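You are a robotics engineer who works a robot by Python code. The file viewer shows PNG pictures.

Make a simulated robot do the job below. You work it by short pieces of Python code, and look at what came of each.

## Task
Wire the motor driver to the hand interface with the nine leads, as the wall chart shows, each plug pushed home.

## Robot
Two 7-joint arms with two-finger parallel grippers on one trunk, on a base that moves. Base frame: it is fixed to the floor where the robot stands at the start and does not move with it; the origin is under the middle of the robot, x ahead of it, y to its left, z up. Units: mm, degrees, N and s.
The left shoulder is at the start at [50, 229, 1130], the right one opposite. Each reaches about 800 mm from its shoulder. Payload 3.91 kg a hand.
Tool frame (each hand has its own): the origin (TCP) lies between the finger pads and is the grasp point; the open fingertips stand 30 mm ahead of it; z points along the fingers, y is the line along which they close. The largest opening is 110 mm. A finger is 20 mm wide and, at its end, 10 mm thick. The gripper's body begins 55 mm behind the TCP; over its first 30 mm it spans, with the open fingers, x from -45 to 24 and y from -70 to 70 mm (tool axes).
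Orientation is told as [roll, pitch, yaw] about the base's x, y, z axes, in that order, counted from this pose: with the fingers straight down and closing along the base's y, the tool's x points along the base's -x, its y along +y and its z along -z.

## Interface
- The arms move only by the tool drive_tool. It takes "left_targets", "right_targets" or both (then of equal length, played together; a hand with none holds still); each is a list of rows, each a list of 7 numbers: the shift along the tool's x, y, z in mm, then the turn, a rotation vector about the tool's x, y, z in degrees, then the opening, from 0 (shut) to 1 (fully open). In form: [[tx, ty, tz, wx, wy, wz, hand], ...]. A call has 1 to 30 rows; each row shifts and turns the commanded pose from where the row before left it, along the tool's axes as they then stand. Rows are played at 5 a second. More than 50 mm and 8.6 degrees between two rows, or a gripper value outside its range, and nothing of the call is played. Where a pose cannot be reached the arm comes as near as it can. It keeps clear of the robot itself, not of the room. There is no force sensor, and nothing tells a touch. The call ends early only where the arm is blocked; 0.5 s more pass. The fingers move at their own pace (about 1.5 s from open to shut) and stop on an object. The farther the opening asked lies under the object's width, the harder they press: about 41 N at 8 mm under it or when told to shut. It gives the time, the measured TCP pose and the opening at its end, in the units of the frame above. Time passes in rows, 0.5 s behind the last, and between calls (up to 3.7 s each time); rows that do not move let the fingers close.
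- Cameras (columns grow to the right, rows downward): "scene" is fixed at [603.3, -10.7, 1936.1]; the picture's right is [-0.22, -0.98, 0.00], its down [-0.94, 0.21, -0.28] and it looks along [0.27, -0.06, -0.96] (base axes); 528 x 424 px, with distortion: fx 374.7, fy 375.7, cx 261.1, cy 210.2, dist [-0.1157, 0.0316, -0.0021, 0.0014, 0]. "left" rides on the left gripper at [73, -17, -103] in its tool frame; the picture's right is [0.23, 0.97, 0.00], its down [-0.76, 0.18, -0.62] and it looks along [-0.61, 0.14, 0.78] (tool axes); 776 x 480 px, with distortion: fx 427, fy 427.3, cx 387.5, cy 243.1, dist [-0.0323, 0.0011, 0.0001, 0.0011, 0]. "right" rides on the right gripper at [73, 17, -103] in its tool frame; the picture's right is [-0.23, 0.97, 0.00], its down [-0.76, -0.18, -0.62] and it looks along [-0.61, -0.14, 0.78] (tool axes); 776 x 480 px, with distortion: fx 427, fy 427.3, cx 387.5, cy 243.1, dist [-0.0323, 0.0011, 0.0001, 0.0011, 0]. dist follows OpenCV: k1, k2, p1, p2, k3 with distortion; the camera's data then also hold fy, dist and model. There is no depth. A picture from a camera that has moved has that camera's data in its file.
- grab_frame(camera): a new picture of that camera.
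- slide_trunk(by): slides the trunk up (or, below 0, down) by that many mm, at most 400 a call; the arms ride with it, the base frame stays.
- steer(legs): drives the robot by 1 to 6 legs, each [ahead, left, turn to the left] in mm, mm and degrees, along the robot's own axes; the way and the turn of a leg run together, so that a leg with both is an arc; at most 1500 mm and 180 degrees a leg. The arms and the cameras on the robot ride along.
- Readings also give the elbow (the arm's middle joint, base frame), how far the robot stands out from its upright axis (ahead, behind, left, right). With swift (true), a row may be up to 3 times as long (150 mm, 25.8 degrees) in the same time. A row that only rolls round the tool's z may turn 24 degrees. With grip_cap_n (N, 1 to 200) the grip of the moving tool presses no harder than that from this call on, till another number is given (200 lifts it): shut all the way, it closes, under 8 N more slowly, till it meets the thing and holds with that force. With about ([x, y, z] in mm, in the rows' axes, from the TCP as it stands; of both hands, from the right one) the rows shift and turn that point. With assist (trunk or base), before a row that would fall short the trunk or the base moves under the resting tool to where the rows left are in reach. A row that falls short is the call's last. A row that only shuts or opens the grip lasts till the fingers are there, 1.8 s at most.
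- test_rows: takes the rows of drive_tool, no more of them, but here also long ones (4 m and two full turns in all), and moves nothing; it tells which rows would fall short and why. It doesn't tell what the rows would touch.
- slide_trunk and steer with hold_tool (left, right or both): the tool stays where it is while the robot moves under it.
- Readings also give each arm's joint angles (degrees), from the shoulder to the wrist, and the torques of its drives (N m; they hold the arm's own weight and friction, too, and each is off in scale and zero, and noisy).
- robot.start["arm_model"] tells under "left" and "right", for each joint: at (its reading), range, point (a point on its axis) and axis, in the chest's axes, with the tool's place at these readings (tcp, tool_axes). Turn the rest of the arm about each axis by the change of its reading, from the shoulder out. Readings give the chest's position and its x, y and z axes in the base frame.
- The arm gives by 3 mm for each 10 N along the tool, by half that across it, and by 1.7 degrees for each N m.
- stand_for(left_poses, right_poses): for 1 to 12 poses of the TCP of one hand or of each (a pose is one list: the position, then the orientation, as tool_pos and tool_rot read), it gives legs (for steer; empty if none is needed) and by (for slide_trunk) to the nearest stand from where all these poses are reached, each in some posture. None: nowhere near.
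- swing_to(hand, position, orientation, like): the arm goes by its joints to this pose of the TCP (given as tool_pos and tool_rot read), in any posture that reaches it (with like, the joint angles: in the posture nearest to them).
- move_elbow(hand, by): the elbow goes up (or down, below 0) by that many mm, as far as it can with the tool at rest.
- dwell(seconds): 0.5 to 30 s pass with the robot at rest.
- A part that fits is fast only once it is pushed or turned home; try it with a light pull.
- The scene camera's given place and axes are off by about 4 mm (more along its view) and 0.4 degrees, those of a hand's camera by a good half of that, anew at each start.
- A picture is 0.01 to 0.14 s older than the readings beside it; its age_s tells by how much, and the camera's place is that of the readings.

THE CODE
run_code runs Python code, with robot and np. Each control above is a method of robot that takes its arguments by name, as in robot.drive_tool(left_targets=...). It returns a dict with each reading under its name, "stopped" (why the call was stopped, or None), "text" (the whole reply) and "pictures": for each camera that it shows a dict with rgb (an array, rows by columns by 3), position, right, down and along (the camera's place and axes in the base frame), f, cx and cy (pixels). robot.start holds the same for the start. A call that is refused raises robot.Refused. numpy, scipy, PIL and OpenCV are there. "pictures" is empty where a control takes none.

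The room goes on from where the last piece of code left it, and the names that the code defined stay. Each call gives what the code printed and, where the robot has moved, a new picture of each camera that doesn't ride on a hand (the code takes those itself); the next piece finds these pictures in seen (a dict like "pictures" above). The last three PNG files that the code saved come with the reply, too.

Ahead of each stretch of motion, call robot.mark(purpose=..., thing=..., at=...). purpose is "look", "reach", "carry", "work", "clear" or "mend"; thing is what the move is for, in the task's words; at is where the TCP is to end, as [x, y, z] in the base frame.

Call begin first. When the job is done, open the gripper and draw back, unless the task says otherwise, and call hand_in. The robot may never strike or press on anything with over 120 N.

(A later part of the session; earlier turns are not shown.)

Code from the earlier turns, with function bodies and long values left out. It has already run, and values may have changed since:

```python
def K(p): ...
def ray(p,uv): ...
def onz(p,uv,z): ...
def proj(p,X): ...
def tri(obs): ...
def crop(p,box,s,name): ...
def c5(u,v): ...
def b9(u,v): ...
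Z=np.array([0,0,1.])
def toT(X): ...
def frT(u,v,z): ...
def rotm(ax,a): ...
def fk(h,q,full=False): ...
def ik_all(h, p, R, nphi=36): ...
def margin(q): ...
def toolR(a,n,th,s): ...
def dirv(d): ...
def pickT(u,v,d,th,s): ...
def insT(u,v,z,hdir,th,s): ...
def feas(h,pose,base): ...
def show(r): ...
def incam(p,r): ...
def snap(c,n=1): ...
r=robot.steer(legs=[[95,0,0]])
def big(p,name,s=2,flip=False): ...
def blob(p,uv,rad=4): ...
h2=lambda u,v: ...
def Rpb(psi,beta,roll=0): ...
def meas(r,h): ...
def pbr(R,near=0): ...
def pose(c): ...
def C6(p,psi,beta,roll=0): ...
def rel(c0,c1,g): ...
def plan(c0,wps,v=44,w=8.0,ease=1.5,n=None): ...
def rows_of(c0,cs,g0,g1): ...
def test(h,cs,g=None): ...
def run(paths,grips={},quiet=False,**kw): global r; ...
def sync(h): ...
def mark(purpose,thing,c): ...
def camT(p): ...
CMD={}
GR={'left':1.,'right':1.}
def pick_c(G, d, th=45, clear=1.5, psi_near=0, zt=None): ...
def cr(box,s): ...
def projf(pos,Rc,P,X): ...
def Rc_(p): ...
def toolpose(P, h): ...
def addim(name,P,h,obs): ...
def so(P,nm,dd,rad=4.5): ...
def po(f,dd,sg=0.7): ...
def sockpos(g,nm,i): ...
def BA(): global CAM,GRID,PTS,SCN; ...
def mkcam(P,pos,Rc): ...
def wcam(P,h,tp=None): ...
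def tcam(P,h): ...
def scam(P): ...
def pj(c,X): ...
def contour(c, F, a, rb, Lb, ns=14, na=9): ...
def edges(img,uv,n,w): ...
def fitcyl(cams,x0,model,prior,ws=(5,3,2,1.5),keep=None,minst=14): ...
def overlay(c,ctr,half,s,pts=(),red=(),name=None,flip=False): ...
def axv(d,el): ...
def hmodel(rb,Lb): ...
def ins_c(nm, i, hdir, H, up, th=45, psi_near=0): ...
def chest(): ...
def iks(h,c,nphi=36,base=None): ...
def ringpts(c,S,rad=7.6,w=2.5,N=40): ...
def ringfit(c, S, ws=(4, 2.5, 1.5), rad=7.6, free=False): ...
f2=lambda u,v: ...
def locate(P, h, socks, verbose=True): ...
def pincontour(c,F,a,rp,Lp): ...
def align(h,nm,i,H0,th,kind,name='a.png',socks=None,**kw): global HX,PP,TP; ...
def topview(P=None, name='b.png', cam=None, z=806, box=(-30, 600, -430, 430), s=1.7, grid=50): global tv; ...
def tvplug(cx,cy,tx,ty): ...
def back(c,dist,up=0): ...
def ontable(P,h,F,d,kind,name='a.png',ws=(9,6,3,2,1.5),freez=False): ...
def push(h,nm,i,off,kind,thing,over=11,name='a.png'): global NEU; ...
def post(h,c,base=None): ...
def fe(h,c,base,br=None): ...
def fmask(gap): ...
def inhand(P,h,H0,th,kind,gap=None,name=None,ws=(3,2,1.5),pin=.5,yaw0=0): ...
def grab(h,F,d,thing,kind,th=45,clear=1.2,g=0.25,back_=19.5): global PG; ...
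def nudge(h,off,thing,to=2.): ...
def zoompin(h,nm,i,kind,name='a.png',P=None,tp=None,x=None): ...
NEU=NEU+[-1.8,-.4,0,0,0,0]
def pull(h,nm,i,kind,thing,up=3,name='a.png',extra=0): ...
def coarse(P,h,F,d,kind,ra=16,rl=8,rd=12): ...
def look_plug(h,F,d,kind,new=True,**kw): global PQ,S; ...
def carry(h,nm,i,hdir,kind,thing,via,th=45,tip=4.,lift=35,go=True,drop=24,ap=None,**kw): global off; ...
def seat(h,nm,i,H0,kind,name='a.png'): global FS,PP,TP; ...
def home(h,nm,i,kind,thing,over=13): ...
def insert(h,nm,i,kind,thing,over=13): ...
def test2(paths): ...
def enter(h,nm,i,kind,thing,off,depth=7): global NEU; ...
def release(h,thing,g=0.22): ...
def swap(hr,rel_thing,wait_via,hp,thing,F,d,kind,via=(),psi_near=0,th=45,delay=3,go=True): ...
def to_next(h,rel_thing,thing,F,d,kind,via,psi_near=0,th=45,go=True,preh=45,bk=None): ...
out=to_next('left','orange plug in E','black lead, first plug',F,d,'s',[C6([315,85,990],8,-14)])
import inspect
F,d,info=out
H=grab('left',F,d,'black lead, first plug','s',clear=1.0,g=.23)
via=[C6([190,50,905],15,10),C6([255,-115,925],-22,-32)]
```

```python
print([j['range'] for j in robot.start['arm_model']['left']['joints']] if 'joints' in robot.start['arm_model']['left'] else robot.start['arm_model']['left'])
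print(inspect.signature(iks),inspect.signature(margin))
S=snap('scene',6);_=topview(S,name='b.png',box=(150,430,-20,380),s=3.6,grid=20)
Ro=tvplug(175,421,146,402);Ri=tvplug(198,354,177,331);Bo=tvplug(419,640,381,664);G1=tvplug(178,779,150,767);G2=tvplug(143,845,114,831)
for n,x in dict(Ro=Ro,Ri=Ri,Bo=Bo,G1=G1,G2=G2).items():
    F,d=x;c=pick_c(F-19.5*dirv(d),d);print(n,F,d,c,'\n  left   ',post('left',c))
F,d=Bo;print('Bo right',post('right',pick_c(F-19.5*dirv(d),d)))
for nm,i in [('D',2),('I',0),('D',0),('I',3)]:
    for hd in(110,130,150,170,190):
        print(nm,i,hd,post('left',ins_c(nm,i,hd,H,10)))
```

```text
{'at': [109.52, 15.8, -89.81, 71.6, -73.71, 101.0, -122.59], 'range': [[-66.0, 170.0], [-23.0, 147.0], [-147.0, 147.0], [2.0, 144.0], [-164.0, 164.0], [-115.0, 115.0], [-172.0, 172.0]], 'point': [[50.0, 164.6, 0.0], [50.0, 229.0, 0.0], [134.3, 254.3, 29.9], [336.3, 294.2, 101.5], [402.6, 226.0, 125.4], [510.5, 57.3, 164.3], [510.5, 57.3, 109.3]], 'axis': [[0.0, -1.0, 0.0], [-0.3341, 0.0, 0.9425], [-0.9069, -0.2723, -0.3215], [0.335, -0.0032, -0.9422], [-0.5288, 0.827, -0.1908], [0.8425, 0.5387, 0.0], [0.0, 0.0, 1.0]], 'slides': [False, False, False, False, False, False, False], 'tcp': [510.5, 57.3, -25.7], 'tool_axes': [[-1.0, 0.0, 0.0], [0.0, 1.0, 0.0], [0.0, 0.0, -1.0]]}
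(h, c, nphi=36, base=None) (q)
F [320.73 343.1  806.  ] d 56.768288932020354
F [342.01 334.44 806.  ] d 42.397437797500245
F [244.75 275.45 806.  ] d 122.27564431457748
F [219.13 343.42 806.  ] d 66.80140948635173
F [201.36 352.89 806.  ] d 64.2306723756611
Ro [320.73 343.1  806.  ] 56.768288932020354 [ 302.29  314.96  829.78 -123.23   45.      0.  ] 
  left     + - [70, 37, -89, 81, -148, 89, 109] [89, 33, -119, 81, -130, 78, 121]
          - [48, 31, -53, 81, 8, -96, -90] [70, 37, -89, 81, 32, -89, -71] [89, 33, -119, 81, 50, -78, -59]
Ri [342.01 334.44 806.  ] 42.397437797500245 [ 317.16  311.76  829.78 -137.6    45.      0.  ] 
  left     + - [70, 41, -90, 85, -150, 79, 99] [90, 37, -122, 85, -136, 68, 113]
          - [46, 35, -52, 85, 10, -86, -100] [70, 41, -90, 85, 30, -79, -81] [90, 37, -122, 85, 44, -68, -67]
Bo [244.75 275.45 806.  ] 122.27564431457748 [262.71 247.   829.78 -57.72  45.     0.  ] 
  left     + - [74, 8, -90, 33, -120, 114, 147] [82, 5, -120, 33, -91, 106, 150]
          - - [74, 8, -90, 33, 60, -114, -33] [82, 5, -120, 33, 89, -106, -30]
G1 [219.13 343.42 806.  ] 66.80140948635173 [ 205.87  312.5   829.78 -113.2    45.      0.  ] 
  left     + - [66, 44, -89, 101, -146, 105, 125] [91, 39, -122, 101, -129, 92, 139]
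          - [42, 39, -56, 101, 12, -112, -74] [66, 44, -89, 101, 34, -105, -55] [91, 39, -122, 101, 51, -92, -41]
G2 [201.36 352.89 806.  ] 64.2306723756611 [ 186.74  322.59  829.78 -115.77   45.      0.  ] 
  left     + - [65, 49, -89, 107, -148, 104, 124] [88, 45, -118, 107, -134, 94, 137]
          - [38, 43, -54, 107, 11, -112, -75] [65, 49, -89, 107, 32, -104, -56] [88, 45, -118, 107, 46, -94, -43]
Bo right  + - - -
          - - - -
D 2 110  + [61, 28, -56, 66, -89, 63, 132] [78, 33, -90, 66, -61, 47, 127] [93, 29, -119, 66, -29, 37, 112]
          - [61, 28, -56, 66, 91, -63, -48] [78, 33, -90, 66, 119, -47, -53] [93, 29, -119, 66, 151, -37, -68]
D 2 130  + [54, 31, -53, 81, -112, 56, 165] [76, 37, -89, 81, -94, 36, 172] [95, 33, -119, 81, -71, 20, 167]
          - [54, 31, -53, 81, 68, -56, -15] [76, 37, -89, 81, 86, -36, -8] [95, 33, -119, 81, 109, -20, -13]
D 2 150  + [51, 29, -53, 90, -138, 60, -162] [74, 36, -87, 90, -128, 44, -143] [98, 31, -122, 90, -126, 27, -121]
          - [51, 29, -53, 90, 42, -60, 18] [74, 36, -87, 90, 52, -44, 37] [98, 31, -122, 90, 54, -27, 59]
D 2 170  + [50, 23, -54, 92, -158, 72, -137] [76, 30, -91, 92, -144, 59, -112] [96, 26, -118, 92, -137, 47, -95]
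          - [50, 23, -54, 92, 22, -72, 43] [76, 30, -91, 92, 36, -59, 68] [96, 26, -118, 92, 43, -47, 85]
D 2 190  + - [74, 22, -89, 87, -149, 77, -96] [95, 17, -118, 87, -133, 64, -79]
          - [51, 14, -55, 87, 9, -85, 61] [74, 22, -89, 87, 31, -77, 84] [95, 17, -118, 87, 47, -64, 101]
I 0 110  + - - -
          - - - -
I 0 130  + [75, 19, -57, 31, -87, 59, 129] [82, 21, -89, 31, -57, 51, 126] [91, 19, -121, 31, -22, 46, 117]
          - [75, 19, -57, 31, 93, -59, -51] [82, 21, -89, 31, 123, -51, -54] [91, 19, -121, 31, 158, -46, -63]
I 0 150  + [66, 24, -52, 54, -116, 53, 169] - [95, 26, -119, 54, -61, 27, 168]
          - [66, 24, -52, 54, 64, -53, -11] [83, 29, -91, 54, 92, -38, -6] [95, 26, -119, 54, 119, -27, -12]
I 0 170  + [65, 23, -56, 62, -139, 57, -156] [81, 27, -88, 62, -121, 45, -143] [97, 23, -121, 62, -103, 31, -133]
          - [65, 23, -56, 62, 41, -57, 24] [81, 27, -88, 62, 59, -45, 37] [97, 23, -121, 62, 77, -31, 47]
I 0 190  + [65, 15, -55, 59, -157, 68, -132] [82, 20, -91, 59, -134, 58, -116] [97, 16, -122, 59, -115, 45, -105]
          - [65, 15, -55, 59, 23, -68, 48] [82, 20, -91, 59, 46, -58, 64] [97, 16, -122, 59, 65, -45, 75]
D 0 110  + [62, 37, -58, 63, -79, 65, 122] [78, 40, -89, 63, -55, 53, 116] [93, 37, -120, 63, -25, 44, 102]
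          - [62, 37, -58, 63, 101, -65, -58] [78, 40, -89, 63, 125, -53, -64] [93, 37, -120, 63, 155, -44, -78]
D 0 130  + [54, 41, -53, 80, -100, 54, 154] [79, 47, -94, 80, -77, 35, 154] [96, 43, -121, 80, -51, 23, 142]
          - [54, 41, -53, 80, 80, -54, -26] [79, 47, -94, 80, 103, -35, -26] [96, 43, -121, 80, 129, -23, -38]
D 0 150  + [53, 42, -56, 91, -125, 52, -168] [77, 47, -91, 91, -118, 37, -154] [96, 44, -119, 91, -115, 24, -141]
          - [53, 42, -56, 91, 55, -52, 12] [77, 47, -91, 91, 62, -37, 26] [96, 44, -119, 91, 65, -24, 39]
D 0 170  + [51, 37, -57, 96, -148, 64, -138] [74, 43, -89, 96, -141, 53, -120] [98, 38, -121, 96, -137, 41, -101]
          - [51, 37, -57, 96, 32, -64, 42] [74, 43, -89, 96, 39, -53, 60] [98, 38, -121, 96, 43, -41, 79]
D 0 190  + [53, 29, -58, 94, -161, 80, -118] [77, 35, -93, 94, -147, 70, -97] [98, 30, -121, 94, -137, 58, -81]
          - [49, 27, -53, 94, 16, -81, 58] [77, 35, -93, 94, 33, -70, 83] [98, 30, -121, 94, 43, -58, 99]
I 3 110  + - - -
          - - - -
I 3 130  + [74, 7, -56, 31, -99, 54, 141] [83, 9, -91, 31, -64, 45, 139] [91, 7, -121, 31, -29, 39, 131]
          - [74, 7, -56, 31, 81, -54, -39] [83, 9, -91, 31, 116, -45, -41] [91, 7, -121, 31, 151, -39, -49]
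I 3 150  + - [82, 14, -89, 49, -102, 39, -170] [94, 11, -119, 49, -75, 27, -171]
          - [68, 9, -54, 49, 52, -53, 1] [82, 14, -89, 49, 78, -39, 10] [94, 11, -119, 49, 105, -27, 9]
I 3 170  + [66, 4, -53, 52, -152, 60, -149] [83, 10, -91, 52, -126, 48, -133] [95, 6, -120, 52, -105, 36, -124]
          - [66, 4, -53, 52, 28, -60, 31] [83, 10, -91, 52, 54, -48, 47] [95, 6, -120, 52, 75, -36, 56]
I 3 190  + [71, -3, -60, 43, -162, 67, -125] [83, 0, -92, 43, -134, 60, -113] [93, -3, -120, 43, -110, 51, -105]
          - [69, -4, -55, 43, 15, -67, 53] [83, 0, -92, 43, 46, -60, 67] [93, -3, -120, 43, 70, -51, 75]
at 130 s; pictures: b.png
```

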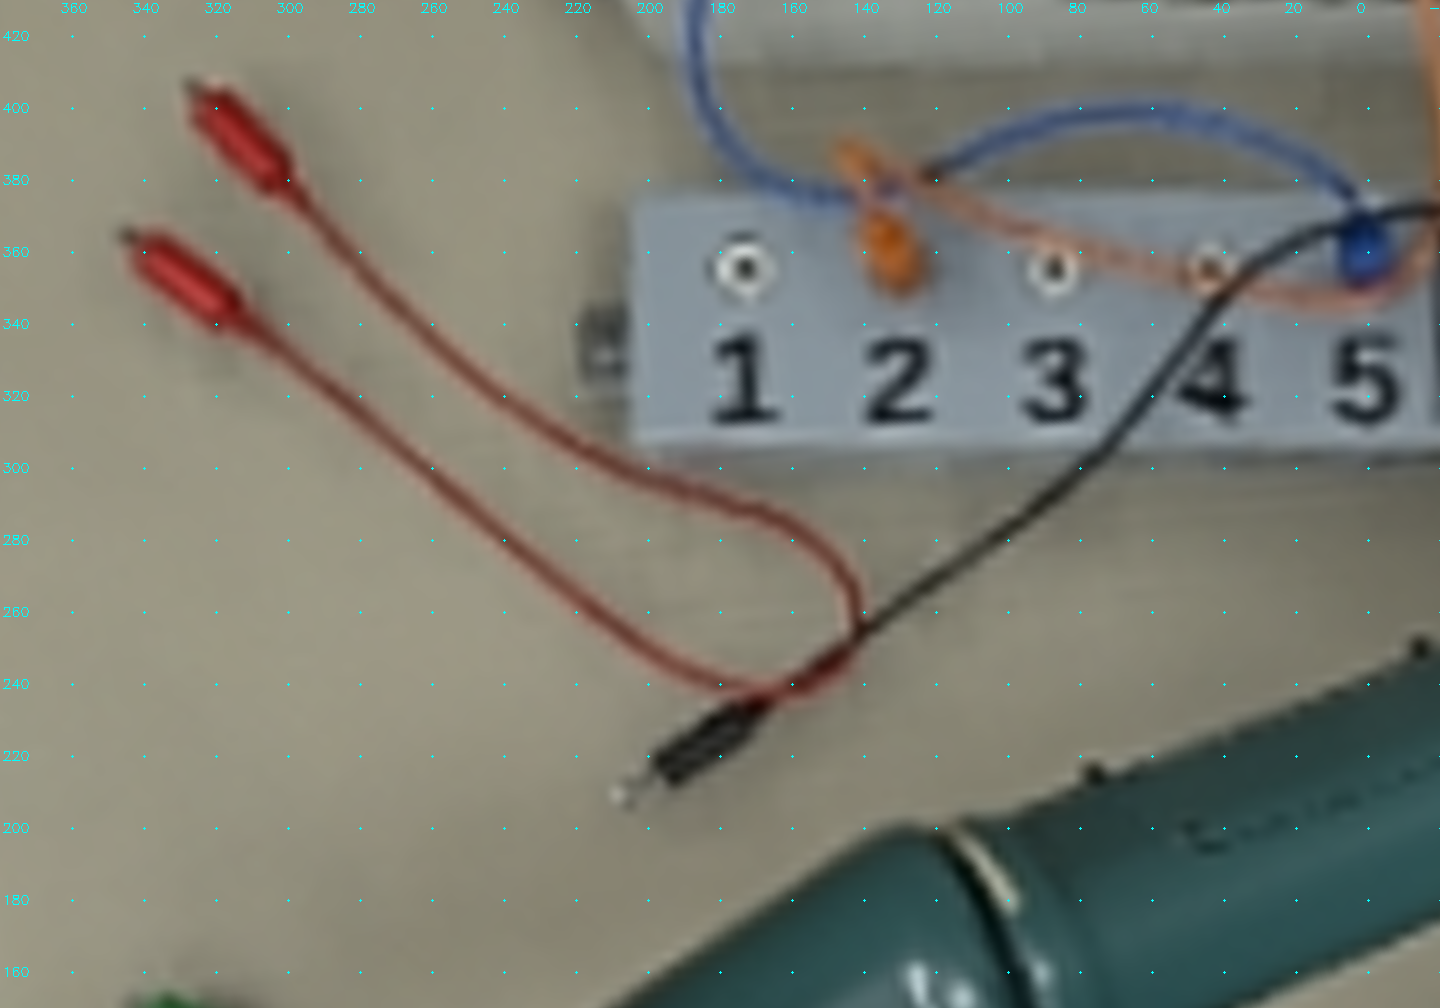

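```python
Ro=tvplug(184,283,122,234);Ri=tvplug(241,140,190,87);Bo=tvplug(703,748,618,796)
_=topview(S,name='b.png');G1=tvplug(178,779,150,767);G2=tvplug(143,845,114,831)
for n,x in dict(Ro=Ro,Ri=Ri,Bo=Bo,G1=G1,G2=G2).items():
    F,d=x;c=pick_c(F-19.5*dirv(d),d);print(n,F,d,c,'\n  left   ',post('left',c))
F,d=Bo
for th in (45,55,60): print('Bo right',th,post('right',pick_c(F-19.5*dirv(d),d,th=th)))
for hd in(130,150,160,170,180): print('G left',hd,post('left',ins_c('I',6,hd,H,10)))
for hd in(180,195,210): print('G right',hd,post('right',ins_c('I',6,hd,H,10)))
```

```text
F [360.07 339.87 806.  ] d 51.679886063222526
F [401.2  322.76 806.  ] d 43.89829388479365
F [215.34 196.91 806.  ] d 119.45367272692098
F [147.28 338.16 806.  ] d 66.80140948635176
F [109.03 358.49 806.  ] d 64.23067237566126
Ro [360.07 339.87 806.  ] 51.679886063222526 [ 339.21  313.48  829.78 -128.32   45.      0.  ] 
  left     + - [71, 34, -89, 73, -148, 82, 102] [88, 30, -119, 73, -131, 72, 113]
          - [52, 29, -55, 73, 9, -88, -95] [71, 34, -89, 73, 32, -82, -78] [88, 30, -119, 73, 49, -72, -67]
Ri [401.2  322.76 806.  ] 43.89829388479365 [ 376.96  299.44  829.78 -136.1    45.      0.  ] 
  left     + - [72, 30, -89, 65, -148, 73, 93] [86, 27, -117, 65, -131, 64, 104]
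          - [55, 25, -56, 65, 11, -79, -102] [72, 30, -89, 65, 32, -73, -87] [86, 27, -117, 65, 49, -64, -76]
Bo [215.34 196.91 806.  ] 119.45367272692098 [231.88 167.62 829.78 -60.55  45.     0.  ] 
  left     + - - [84, 1, -120, 44, -86, 108, 161]
          - - - [84, 1, -120, 44, 94, -108, -19]
G1 [147.28 338.16 806.  ] 66.80140948635176 [ 134.03  307.24  829.78 -113.2    45.      0.  ] 
  left     + - [62, 50, -89, 116, -148, 112, 133] [86, 46, -119, 116, -134, 101, 146]
          - - [62, 50, -89, 116, 32, -112, -47] [86, 46, -119, 116, 46, -101, -34]
G2 [109.03 358.49 806.  ] 64.23067237566126 [  94.4   328.19  829.78 -115.77   45.      0.  ] 
  left     + - [59, 58, -90, 126, -152, 111, 133] [82, 55, -117, 126, -142, 103, 145]
          - - [59, 58, -90, 126, 28, -111, -47] [82, 55, -117, 126, 38, -103, -35]
Bo right 45  + - - -
          - - - -
Bo right 55  + - - -
          - - - -
Bo right 60  + - - -
          - - - -
G left 130  + - - -
          - - - -
G left 150  + - - -
          - [76, -14, -56, 21, 49, -45, 2] [82, -12, -89, 21, 80, -39, 6] [88, -14, -122, 21, 116, -33, 4]
G left 160  + [75, -16, -54, 22, -145, 47, -161] [83, -14, -92, 22, -111, 41, -154] [88, -16, -120, 22, -82, 35, -153]
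          - [75, -16, -54, 22, 35, -47, 19] [83, -14, -92, 22, 69, -41, 26] [88, -16, -120, 22, 98, -35, 27]
G left 170  + - - -
          - - - -
G left 180  + - - -
          - - - -
G right 180  + [66, 6, -53, 54, -157, 64, -140] [83, 11, -92, 54, -131, 53, -123] [96, 7, -121, 54, -110, 41, -113]
          - [66, 6, -53, 54, 23, -64, 40] [83, 11, -92, 54, 49, -53, 57] [96, 7, -121, 54, 70, -41, 67]
G right 195  + [66, 11, -54, 56, -142, 57, -158] [82, 16, -89, 56, -120, 45, -144] [95, 13, -119, 56, -100, 31, -136]
          - [66, 11, -54, 56, 38, -57, 22] [82, 16, -89, 56, 60, -45, 36] [95, 13, -119, 56, 80, -31, 44]
G right 210  + - - -
          - [68, 14, -55, 51, 57, -52, -2] [83, 18, -91, 51, 83, -38, 5] [96, 15, -122, 51, 113, -25, 1]
at 130 s; pictures: b.png
```

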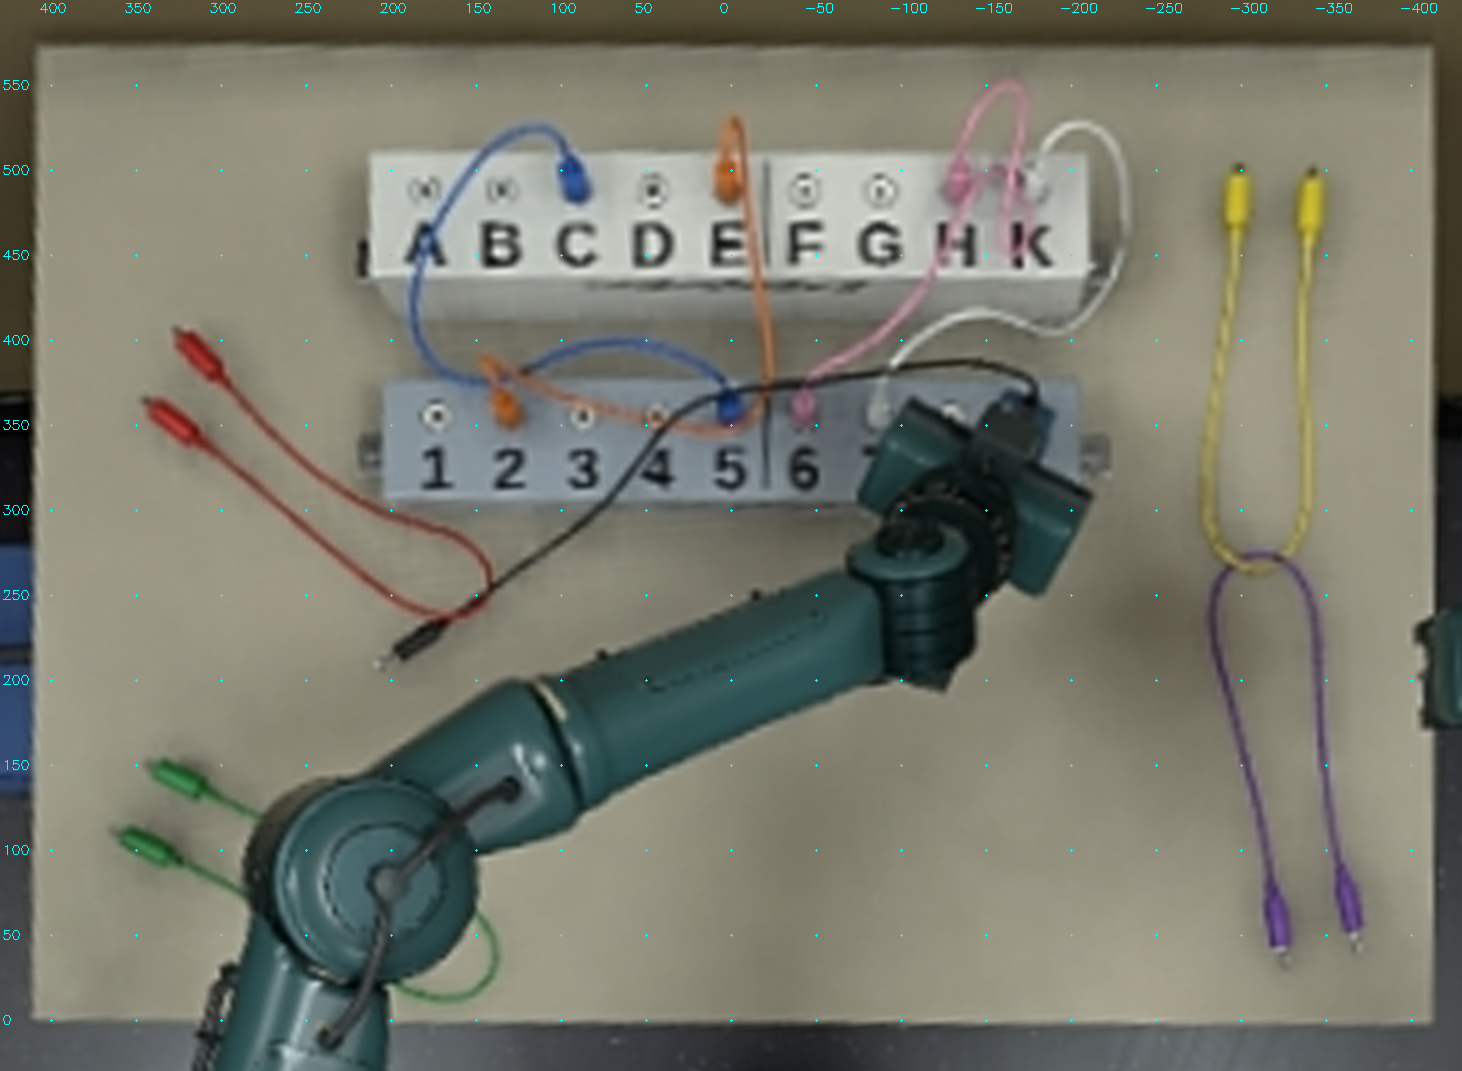

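```python
import dis,io
s=io.StringIO();dis.dis(iks,file=s);print(s.getvalue()[:3500])
```

```text
4           RESUME                   0

  5           LOAD_GLOBAL              1 (pose + NULL)
              LOAD_FAST                1 (c)
              CALL                     1
              UNPACK_SEQUENCE          2
              STORE_FAST_STORE_FAST   69 (p, R)

  6           LOAD_FAST                3 (base)
              POP_JUMP_IF_NOT_NONE    13 (to L1)
              LOAD_GLOBAL              3 (chest + NULL)
              CALL                     0
              UNPACK_SEQUENCE          2
              STORE_FAST_STORE_FAST  103 (cp, A)
              JUMP_FORWARD            66 (to L2)

  7   L1:     LOAD_GLOBAL              4 (np)
              LOAD_ATTR                7 (array + NULL|self)
              LOAD_FAST                3 (base)
              LOAD_CONST               0 (None)
              LOAD_CONST               1 (3)
              BINARY_SLICE
              LOAD_GLOBAL              8 (float)
              CALL                     2
              LOAD_GLOBAL             11 (rotm + NULL)
              LOAD_GLOBAL             12 (Z)
              LOAD_GLOBAL              4 (np)
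              LOAD_ATTR               15 (radians + NULL|self)
              LOAD_FAST                3 (base)
              LOAD_CONST               1 (3)
              BINARY_SUBSCR
              CALL                     1
              CALL                     2
              STORE_FAST_STORE_FAST  118 (A, cp)

  8   L2:     LOAD_GLOBAL             17 (ik_all + NULL)
              LOAD_FAST_LOAD_FAST      7 (h, A)
              LOAD_ATTR               18 (T)
              LOAD_FAST_LOAD_FAST     70 (p, cp)
              BINARY_OP               10 (-)
              BINARY_OP                4 (@)
              LOAD_FAST                7 (A)
              LOAD_ATTR               18 (T)
              LOAD_FAST                5 (R)
              BINARY_OP                4 (@)
              LOAD_FAST                2 (nphi)
              CALL                     4
              UNPACK_SEQUENCE          2
              STORE_FAST_STORE_FAST  137 (q, el)
              LOAD_FAST_LOAD_FAST    137 (q, el)
              LOAD_FAST                7 (A)
              LOAD_ATTR               18 (T)
              BINARY_OP                4 (@)
              LOAD_FAST                6 (cp)
              BINARY_OP                0 (+)
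              BUILD_TUPLE              2
              RETURN_VALUE
at 130 s; pictures: none, as the robot has not moved
```

```python
def pk(F,d,th=45): F=np.r_[F[:2],806.];return pick_c(F-19.5*dirv(d),d,th=th)
tasks=[('right','Bo',pk(*Bo)),('right','Bo55',pk(*Bo,55)),('right','G',ins_c('I',6,195,H,10)),('right','U1',pk([45,-323],-168)),('right','U1 55',pk([45,-323],-168,55)),('right','U2',pk([53,-365],-169)),('right','8',ins_c('D',7,190,H,10)),('right','F',ins_c('I',5,195,H,10)),
('right','Y1',pk([497,-295],-5)),('right','4',ins_c('D',3,200,H,10)),('right','B',ins_c('I',1,200,H,10)),('right','B190',ins_c('I',1,190,H,10)),
('left','Ro',pk(*Ro)),('left','Ri',pk(*Ri)),('left','Bo',pk(*Bo)),('left','Bo55',pk(*Bo,55)),('left','G',ins_c('I',6,155,H,10)),('left','3',ins_c('D',2,165,H,10)),('left','A',ins_c('I',0,165,H,10)),('left','G1',pk(*G1)),('left','G2',pk(*G2)),('left','1',ins_c('D',0,165,H,10)),('left','D',ins_c('I',3,160,H,10))]
bs=[(-284,v,z,hd) for v,z,hd in[(-60,1130,0),(0,1130,0),(0,1080,0),(60,1130,0),(120,1130,0),(180,1130,0),(240,1130,0),(120,1180,0),(0,1130,15),(60,1130,15)]]
print(' '*14,*['%12s'%str(b[1:]).replace(' ','')[1:-1] for b in bs])
for h,n,c in tasks: print('%-6s%-8s'%(h,n),*['%12s'%('%d/%d'%(fe(h,c,b,1),fe(h,c,b,-1))) for b in bs])
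```

```text
-60,1130,0     0,1130,0     0,1080,0    60,1130,0   120,1130,0   180,1130,0   240,1130,0   120,1180,0    0,1130,15   60,1130,15
right Bo            -99/-99      -99/-99      -99/-99        15/15        28/28        36/36        40/37        18/18        35/35        46/45
right Bo55          -99/-99      -99/-99          2/2        16/16        28/28        38/38        44/41        25/25        33/33        45/45
right G               30/30        32/39        32/40        27/44        18/45         3/42         2/37        19/41        40/62        37/63
right U1              19/19        15/15        11/11         8/15        -99/9       -99/11         8/12       -99/18        18/18        11/11
right U1 55           24/24        18/21        19/19        11/18         1/19       -99/18         5/16         0/23        18/18        12/18
right U2              14/14         8/14        10/10         1/15       -99/10         5/11        13/13       -99/14        11/11         4/11
right 8               27/49        25/50        32/47        26/48        30/48        34/51        25/56        23/53        18/35        20/34
right F               22/22        32/33        32/34        31/42        25/44        14/44       -99/41        26/40        38/60        38/64
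right Y1              24/24        23/23        30/30        16/13      -99/-99      -99/-99      -99/-99      -99/-99        34/46        41/39
right 4               24/25        30/35        34/36        30/45        29/53        31/50        36/50        22/53        24/47        21/41
right B             -99/-99      -99/-99      -99/-99        12/12        25/26        25/36        20/41        22/22        33/33        40/44
right B190          -99/-99      -99/-99      -99/-99          5/5        23/23        33/33        39/42        20/20        28/28        38/40
left  Ro              30/42        29/36        33/34        28/35        32/32        28/28        18/18        32/35        27/29        21/21
left  Ri              31/47        30/45        33/41        29/40        33/35        24/25        11/11        29/31        15/15          9/9
left  Bo              11/11        10/10          7/7          5/5      -99/-99      -99/-99      -99/-99      -99/-99      -99/-99      -99/-99
left  Bo55             9/20         6/17         6/14         6/17          8/8      -99/-99      -99/-99      -99/-99      -99/-99      -99/-99
left  G               15/23          1/1          8/8      -99/-99      -99/-99      -99/-99      -99/-99      -99/-99      -99/-99      -99/-99
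left  3               28/49        28/52        33/49        28/44        29/34        23/23        11/11        26/33        31/31        22/22
left  A               12/44        25/44        22/46        30/42        33/33        23/23          4/4        31/31          0/0      -99/-99
left  G1              21/21        14/14        11/11        14/14        10/16         9/19         9/16        11/18        19/19        19/19
left  G2              16/18        14/14        12/12        13/13         8/15         3/17         4/14         9/10        20/20        19/19
left  1               34/49        29/49        36/46        27/51        28/48        28/38        26/28        21/47        39/43        34/35
left  D               22/41        26/34        24/35        23/23          4/4      -99/-99      -99/-99      -99/-99      -99/-99      -99/-99
at 130 s; pictures: none, as the robot has not moved
```

```python
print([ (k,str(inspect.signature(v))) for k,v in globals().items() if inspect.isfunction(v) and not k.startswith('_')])
b65=(-284,65,1130,-.4)
print('Bo right',post('right',pk(*Bo),b65))
print('Ro left',post('left',pk(*Ro)+[0,0,45,0,0,0],b65))
print('hold',post('left',C6([50,140,880],-25,0),b65))
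print('ret',post('left',back(NEU,45,5)+[-25,85,50,0,0,0],b65))
```

```text
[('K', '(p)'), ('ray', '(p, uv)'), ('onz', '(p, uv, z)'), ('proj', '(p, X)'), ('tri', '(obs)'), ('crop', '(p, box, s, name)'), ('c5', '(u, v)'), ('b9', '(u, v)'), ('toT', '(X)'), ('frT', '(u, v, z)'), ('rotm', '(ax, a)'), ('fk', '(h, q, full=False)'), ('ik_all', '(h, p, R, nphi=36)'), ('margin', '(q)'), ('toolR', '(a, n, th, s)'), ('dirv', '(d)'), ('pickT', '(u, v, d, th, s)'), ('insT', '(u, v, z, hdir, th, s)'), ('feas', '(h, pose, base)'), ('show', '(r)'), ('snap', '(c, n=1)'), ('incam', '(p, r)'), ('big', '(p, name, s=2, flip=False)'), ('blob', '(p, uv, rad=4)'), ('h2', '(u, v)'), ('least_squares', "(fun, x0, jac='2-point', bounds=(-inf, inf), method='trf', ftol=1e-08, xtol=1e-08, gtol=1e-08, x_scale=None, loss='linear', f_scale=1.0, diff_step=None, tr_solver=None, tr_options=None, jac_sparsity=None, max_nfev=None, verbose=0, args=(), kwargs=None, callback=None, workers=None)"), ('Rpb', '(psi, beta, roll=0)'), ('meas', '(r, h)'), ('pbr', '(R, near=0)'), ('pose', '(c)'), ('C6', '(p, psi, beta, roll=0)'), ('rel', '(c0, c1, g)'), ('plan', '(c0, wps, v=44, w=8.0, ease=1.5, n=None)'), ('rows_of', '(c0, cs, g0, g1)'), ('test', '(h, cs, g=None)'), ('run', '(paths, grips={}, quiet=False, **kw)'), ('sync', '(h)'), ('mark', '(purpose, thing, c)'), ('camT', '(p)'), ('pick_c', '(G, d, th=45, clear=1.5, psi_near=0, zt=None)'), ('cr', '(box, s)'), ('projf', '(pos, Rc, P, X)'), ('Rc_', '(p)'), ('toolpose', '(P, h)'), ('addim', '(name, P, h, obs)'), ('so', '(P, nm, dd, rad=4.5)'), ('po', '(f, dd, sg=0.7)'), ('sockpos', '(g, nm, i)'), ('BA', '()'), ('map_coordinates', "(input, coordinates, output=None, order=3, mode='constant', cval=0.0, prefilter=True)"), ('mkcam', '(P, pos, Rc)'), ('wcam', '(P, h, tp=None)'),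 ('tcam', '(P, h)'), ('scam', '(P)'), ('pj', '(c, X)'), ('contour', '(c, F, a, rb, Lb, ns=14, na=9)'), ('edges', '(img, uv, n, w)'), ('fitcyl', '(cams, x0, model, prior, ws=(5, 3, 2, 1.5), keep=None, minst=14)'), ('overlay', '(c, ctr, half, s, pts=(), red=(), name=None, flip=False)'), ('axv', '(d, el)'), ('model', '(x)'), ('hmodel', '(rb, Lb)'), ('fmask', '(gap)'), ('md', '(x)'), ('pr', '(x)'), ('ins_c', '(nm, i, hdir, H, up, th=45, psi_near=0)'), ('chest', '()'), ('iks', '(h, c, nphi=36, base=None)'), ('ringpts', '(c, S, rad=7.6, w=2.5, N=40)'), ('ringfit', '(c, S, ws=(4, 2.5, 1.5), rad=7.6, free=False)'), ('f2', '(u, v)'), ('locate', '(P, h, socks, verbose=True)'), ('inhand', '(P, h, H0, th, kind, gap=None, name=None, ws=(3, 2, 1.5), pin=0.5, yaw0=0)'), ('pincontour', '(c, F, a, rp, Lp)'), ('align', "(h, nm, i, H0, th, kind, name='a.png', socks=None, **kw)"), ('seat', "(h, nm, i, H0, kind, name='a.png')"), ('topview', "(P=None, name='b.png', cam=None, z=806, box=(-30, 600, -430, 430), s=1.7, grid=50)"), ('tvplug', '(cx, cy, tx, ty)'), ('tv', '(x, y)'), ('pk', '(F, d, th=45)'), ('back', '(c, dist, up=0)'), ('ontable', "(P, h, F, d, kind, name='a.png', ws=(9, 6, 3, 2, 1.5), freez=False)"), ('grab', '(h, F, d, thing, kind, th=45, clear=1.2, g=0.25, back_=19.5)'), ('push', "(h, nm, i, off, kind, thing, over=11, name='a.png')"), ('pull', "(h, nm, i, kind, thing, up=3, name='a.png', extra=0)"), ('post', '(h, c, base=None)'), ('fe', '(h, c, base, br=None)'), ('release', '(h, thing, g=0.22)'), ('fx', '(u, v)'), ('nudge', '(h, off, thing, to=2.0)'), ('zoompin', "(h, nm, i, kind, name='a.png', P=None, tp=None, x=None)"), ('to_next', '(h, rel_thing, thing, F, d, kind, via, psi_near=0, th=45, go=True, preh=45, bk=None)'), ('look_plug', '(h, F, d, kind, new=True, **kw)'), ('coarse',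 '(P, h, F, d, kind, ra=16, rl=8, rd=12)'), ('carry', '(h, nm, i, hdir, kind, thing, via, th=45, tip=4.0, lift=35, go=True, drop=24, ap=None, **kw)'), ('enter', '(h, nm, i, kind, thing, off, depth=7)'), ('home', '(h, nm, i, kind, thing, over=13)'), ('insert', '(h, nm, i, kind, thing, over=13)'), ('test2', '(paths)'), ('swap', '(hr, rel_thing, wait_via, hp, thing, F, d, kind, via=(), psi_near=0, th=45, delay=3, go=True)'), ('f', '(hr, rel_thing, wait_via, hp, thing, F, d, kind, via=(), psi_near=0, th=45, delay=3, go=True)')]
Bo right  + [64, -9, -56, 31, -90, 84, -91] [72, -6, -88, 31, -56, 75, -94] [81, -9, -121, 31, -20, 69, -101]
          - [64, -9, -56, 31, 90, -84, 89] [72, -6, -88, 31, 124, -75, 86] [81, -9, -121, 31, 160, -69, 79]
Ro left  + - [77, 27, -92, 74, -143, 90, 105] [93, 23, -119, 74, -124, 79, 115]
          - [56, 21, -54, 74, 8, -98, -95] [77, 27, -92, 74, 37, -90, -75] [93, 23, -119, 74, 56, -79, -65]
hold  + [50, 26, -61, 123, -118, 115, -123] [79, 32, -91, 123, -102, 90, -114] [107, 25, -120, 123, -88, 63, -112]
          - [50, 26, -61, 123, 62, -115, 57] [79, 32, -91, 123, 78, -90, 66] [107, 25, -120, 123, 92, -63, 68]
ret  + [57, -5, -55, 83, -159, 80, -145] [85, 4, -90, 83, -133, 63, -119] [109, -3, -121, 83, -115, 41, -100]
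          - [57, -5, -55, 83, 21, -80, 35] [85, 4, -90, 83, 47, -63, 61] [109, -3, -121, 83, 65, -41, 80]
at 130 s; pictures: none, as the robot has not moved
```

```python
o=fk('left',np.array(r['left_joint angles']));print(o)
def swing_sim(h,q0,q1,base):
    cp=np.array(base[:3],float);A=rotm(Z,np.radians(base[3]))
    for s in np.linspace(0,1,11):
        q=np.array(q0)*(1-s)+np.array(q1)*s;p,R=fk(h,q)[:2];p=cp+A@p;R=A@R
        pts=np.array([p+R@np.array(x,float) for x in([0,0,30],[-45,70,-55],[-45,-70,-55],[24,70,-55],[24,-70,-55],[100,0,-103])])
        print(round(s,1),p.round(),'z axis',R[:,2].round(2),'low',pts[pts[:,2].argmin()].round(),'far',pts[:,0].max().round())
swing_sim('left',[105,-2,-115,83,-117,44,-103],[88,25,-110,74,50,-83,-68],b65)
```

```text
(array([ 610.83, -153.36, -254.85]), array([[-0.63,  0.46,  0.62],
       [ 0.33,  0.89, -0.33],
       [-0.71, -0.  , -0.71]]))
0.0 [257. -77. 957.] z axis [ 0.59 -0.37 -0.72] low [274. -88. 936.] far 287.0
0.1 [235. -95. 949.] z axis [ 0.39 -0.55 -0.74] low [ 247. -111.  927.] far 276.0
0.2 [ 229. -111.  965.] z axis [ 0.28 -0.73 -0.63] low [195. -28. 942.] far 261.0
0.3 [ 245. -115.  995.] z axis [ 0.29 -0.85 -0.44] low [253. -26. 951.] far 288.0
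0.4 [ 284. -100. 1026.] z axis [ 0.43 -0.87 -0.23] low [259. -31. 958.] far 330.0
0.5 [ 336.  -58. 1045.] z axis [ 0.63 -0.77 -0.09] low [281. -24. 969.] far 365.0
0.6 [ 386.    7. 1042.] z axis [ 0.84 -0.54 -0.06] low [312.   0. 976.] far 411.0
0.7 [ 419.   89. 1016.] z axis [ 0.96 -0.23 -0.14] low [344.  42. 970.] far 448.0
0.8 [424. 175. 972.] z axis [ 0.94  0.1  -0.32] low [349. 235. 943.] far 452.0
0.9 [395. 253. 920.] z axis [ 0.76  0.38 -0.53] low [418. 265. 904.] far 418.0
1.0 [339. 312. 874.] z axis [ 0.43  0.56 -0.71] low [352. 329. 853.] far 381.0
at 130 s; pictures: none, as the robot has not moved
```

```python
e=frT(1,0,0)-frT(0,0,0);YAW0=np.degrees(np.arctan2(e[1],e[0]));print(YAW0)
def swing(h,c,like):
    global r
    yaw=(c[3]+YAW0+180)%360-180
    r=robot.swing_to(hand=h,position=[float(x) for x in frT(*c[:3])],orientation=[float(c[5]),float(c[4]),float(yaw)],like=[float(x) for x in like])
    print(r['stopped'],r[h+'_joint angles'],r['time']);sync(h);print(CMD[h])
ret=C6([255,-140,980],-25,-40)
cs=plan(NEU,[back(NEU,45,5),ret]);t=test('left',[NEU]+list(cs))
if 'every row' in t['text']:
    release('left','black plug in driver socket 9')
    run({'left':cs},{'left':[GR['left']]*3+[.27]*(len(cs)-3)})
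    pRo=pk(*Ro);mark('reach','red lead, first plug',pRo)
    r=robot.steer(legs=[[0,65,0]]);print(r['text'][:300]);sync('left');sync('right');print(CMD,chest())
    _=topview(snap('scene',3))
```

```text
-17.30000000000074
test left 6 every row is in reach
left t 131.8 at [ 255.4 -138.1  979.1  -25.1  -40.1   -0.2] err [ 0.4  1.9 -0.9 -0.1 -0.1 -0.2] gap 29.6 q [106.1, -2.8, -110.4, 80.8, -109.7, 52.9, -108.1] chest z 1129.7
time: 133.4
left_tool_pos: [811.6, -107.6, 980.2]
left_tool_rot: [-0.3, -40.1, -42.4]
left_finger_gap: 29.6
left_joint angles: [106.1, -2.9, -110.4, 80.6, -109.6, 52.9, -108.2]
left_joint torques: [15.6, 2.58, 5.84, 1.17, -0.61, 0.04, -0.26]
left_elbow: [729.6, 264.2, 1207.0]
right_tool_pos: [651.5,
{'left': array([256.32, -73.4 , 980.2 , -25.1 , -40.1 ,  -0.3 ]), 'right': array([ 160.41, -303.84, 1035.  ,    3.7 ,   -0.2 ,   -0.2 ])} (array([-284.56,   64.18, 1129.8 ]), array([[ 1.  ,  0.01, -0.  ],
       [-0.01,  1.  ,  0.  ],
       [ 0.  , -0.  ,  1.  ]]))
at 133 s; pictures: scene, b.png
```

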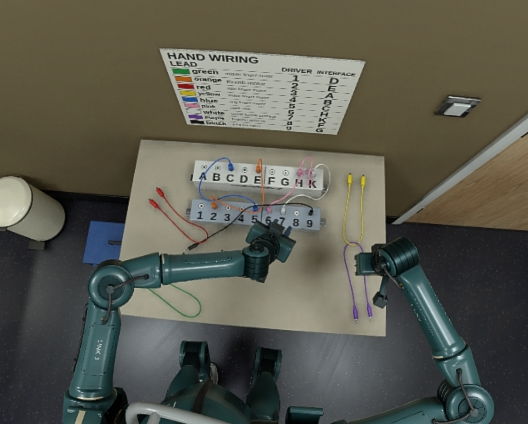

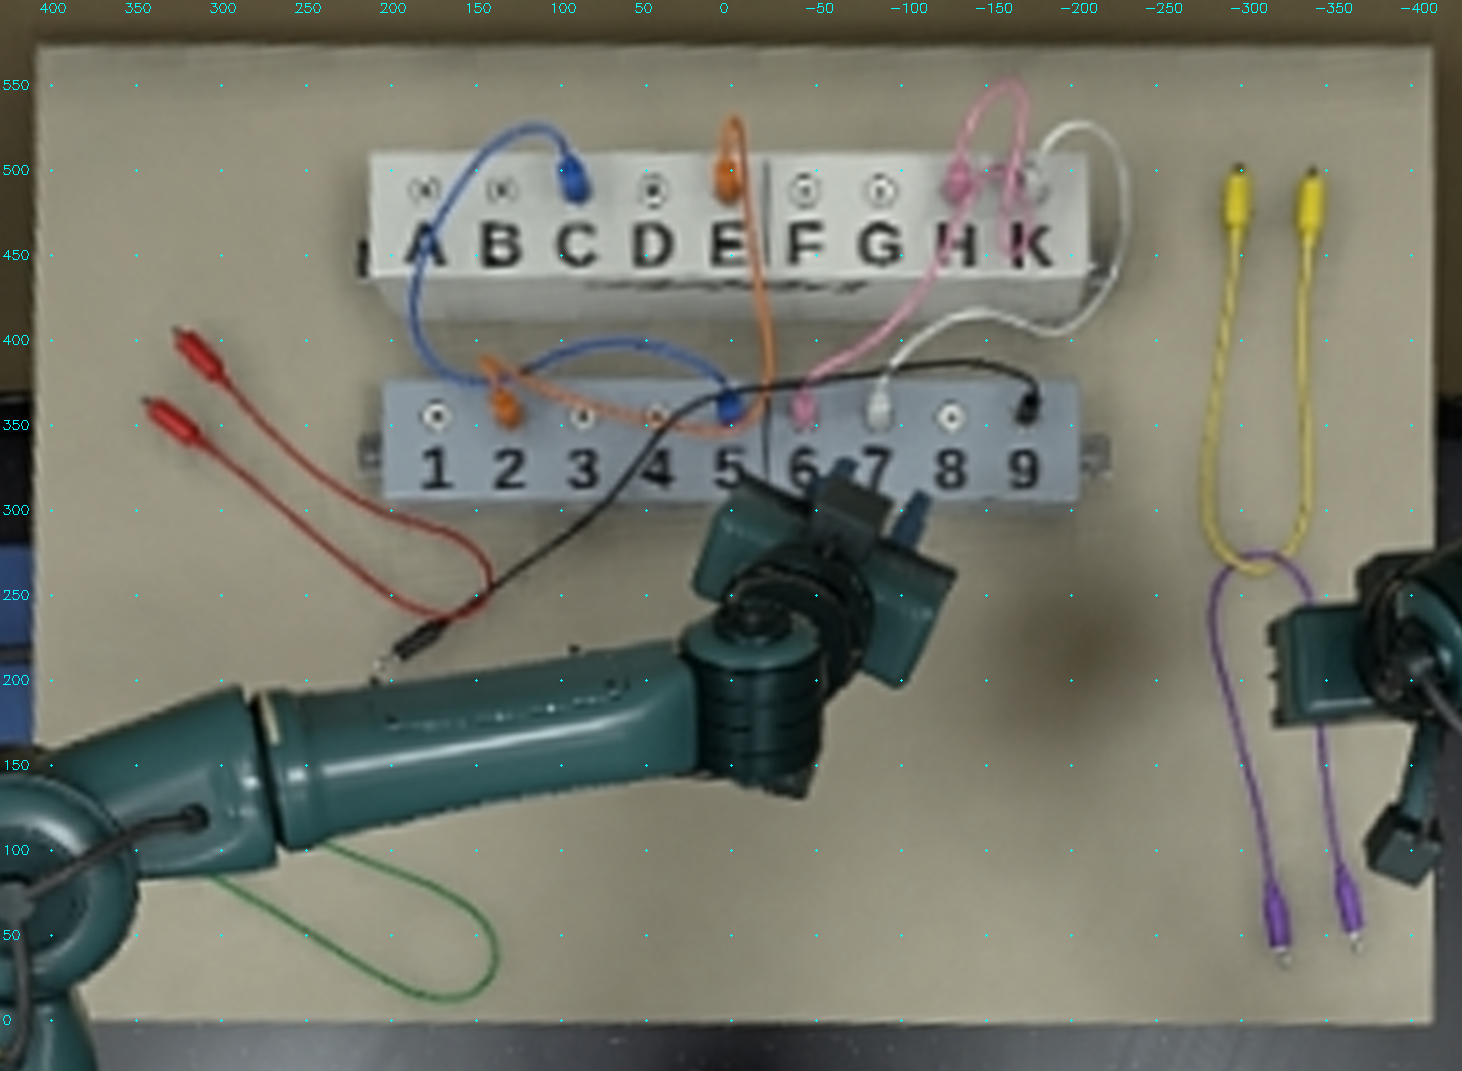

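```python
swing('left',pRo+[0,0,52,0,0,0],[88,25,-110,74,50,-83,-68])
out=look_plug('left',*Ro,'m')
```

```text
None [89.9, 25.7, -111.1, 75.5, 50.9, -83.1, -68.1] 137.6
[ 339.52  315.23  880.9  -128.6    45.1    -0.2 ]
on table [360.46 338.92  53.44] {'n': 44, 'med': 0.2, 'out': 0} free z [360.28 338.81  53.45 807.58] {'n': 44, 'med': 0.17, 'out': 0}
at 138 s; pictures: scene, b.png, a.png
```

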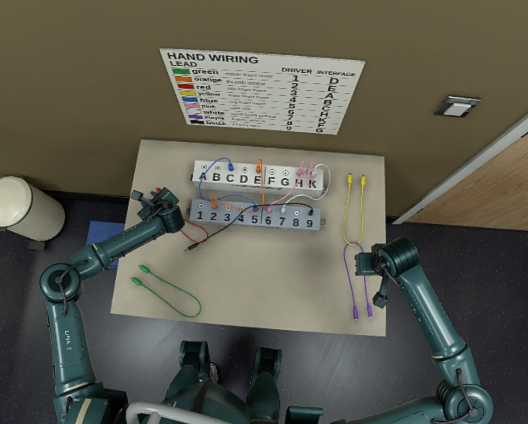

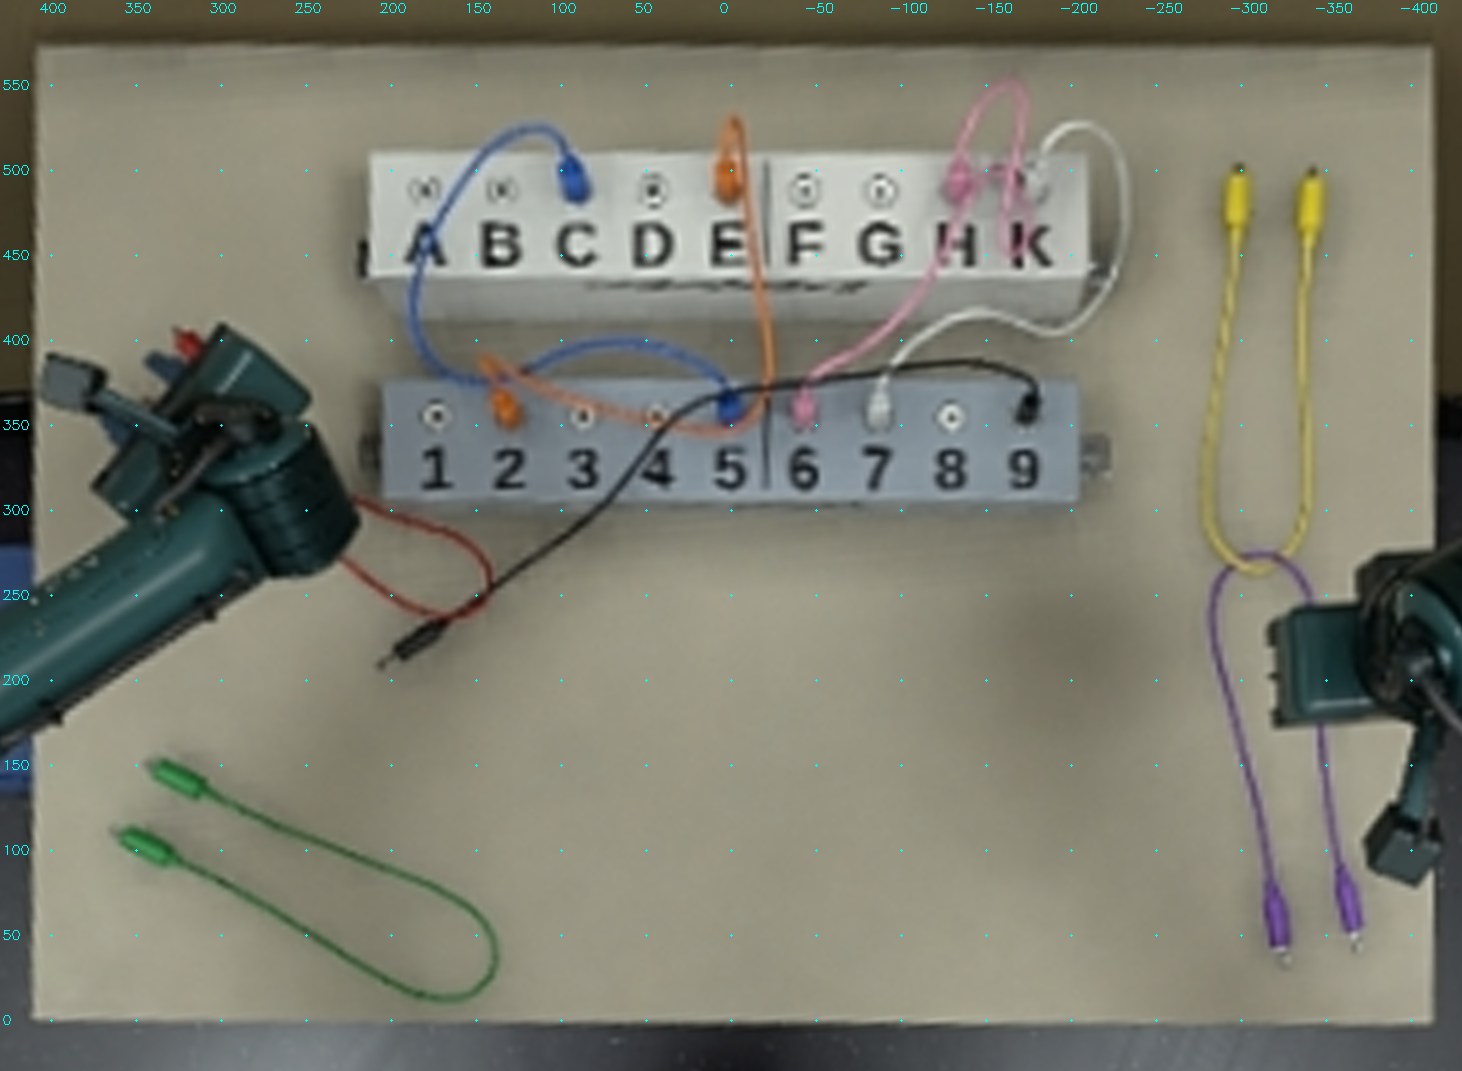

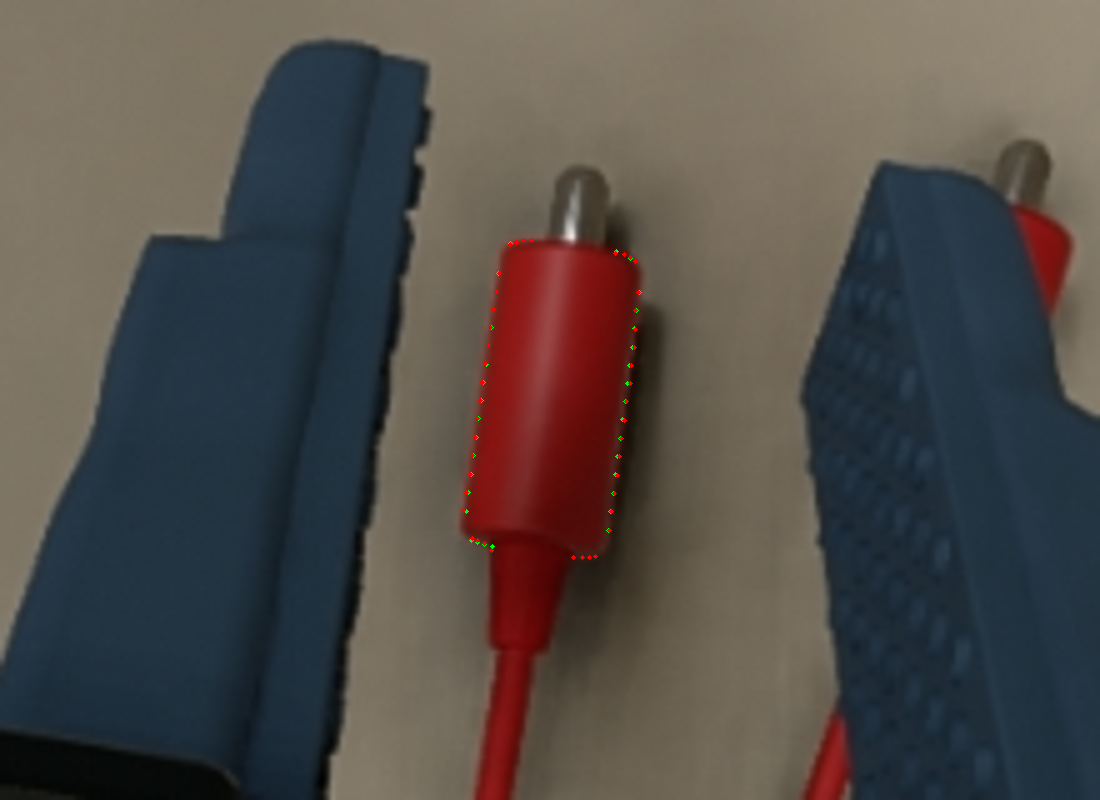

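```python
F,d,info=out
H=grab('left',F,d,'red lead, first plug','m',clear=1.2);HL=H.copy()
c0=CMD['left']
hold=C6([48,142,878],-20,0)
wps=[c0+[-4,-6,40,3,-3,0],C6([265,250,965],-100,28),C6([150,185,960],-58,12),hold]
csL=plan(c0,wps);test('left',csL)
preB=pk(*Bo)+[0,0,45,0,0,0];apB=preB+[-10,-30,45,8,-6,0]
b=plan(CMD['right'],[C6([190,-40,1010],-32,22),apB,preB]);print(len(csL),len(b))
test('right',list(b)+[pk(*Bo)])
```

```text
left t 139.4 at [ 340.7  309.5  828.5 -126.3   44.8    0.2] err [ 0.2 -2.4 -1.   0.3 -0.2  0.2] gap 12.5 q [83.7, 22.1, -111.5, 68.8, 48.5, -80.1, -65.0] chest z 1125.9
H0 [ 9.11  0.   40.5 ] a,n 35.07956438053158 -22.19799374795181
in hand [ 9.79  0.09 41.18 45.   -0.22] shift [ 0.96  0.09 -0.22] free depth [ 0.59 -0.   -0.12  0.88] n 30 med 0.22
test left 17 every row is in reach
17 14
test right 15 right hand would fall short: row 15 (row 15: the arm would meet the other arm; short by 32.0 mm and 0.0 degrees; the last pose is in reach with the trunk moved by -50.0 mm; with assist the robot looks for a place from which the rows are in reach)
at 139 s; pictures: scene, b.png
```

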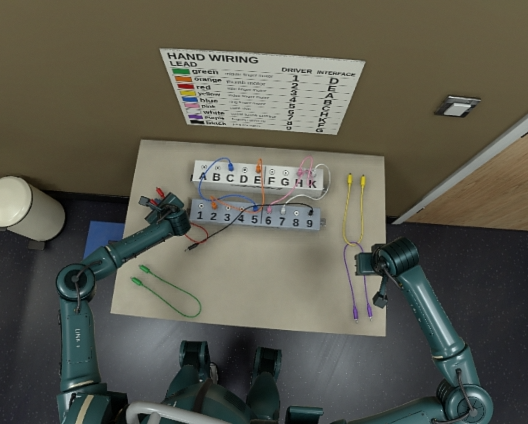

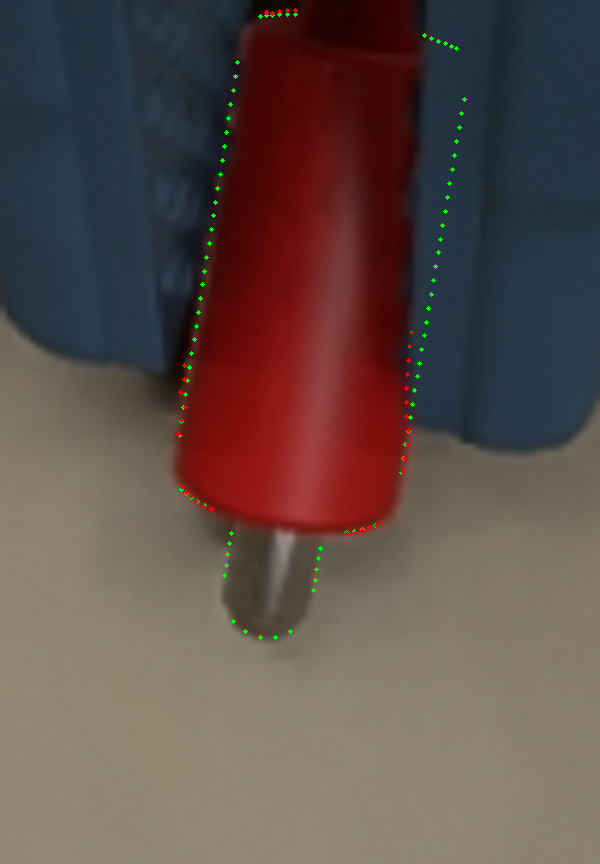

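```python
mark('carry','red lead, unhooking it from the black lead',hold);run({'left':csL})
S=snap('scene',5);_=topview(S,name='b.png',box=(60,430,-40,380),s=3.2,grid=20)
P=snap('right',1);big(P,'a.png',1.5,True)
```

```text
left t 143.3 at [ 48.9 140.1 878.6 -19.9   0.   -0.1] err [ 0.9 -1.9  0.6  0.1  0.  -0.1] gap 12.5 q [89.4, 31.3, -102.2, 123.1, 82.7, -79.8, 72.9] chest z 1130.1
at 143 s; pictures: scene, b.png, a.png
```

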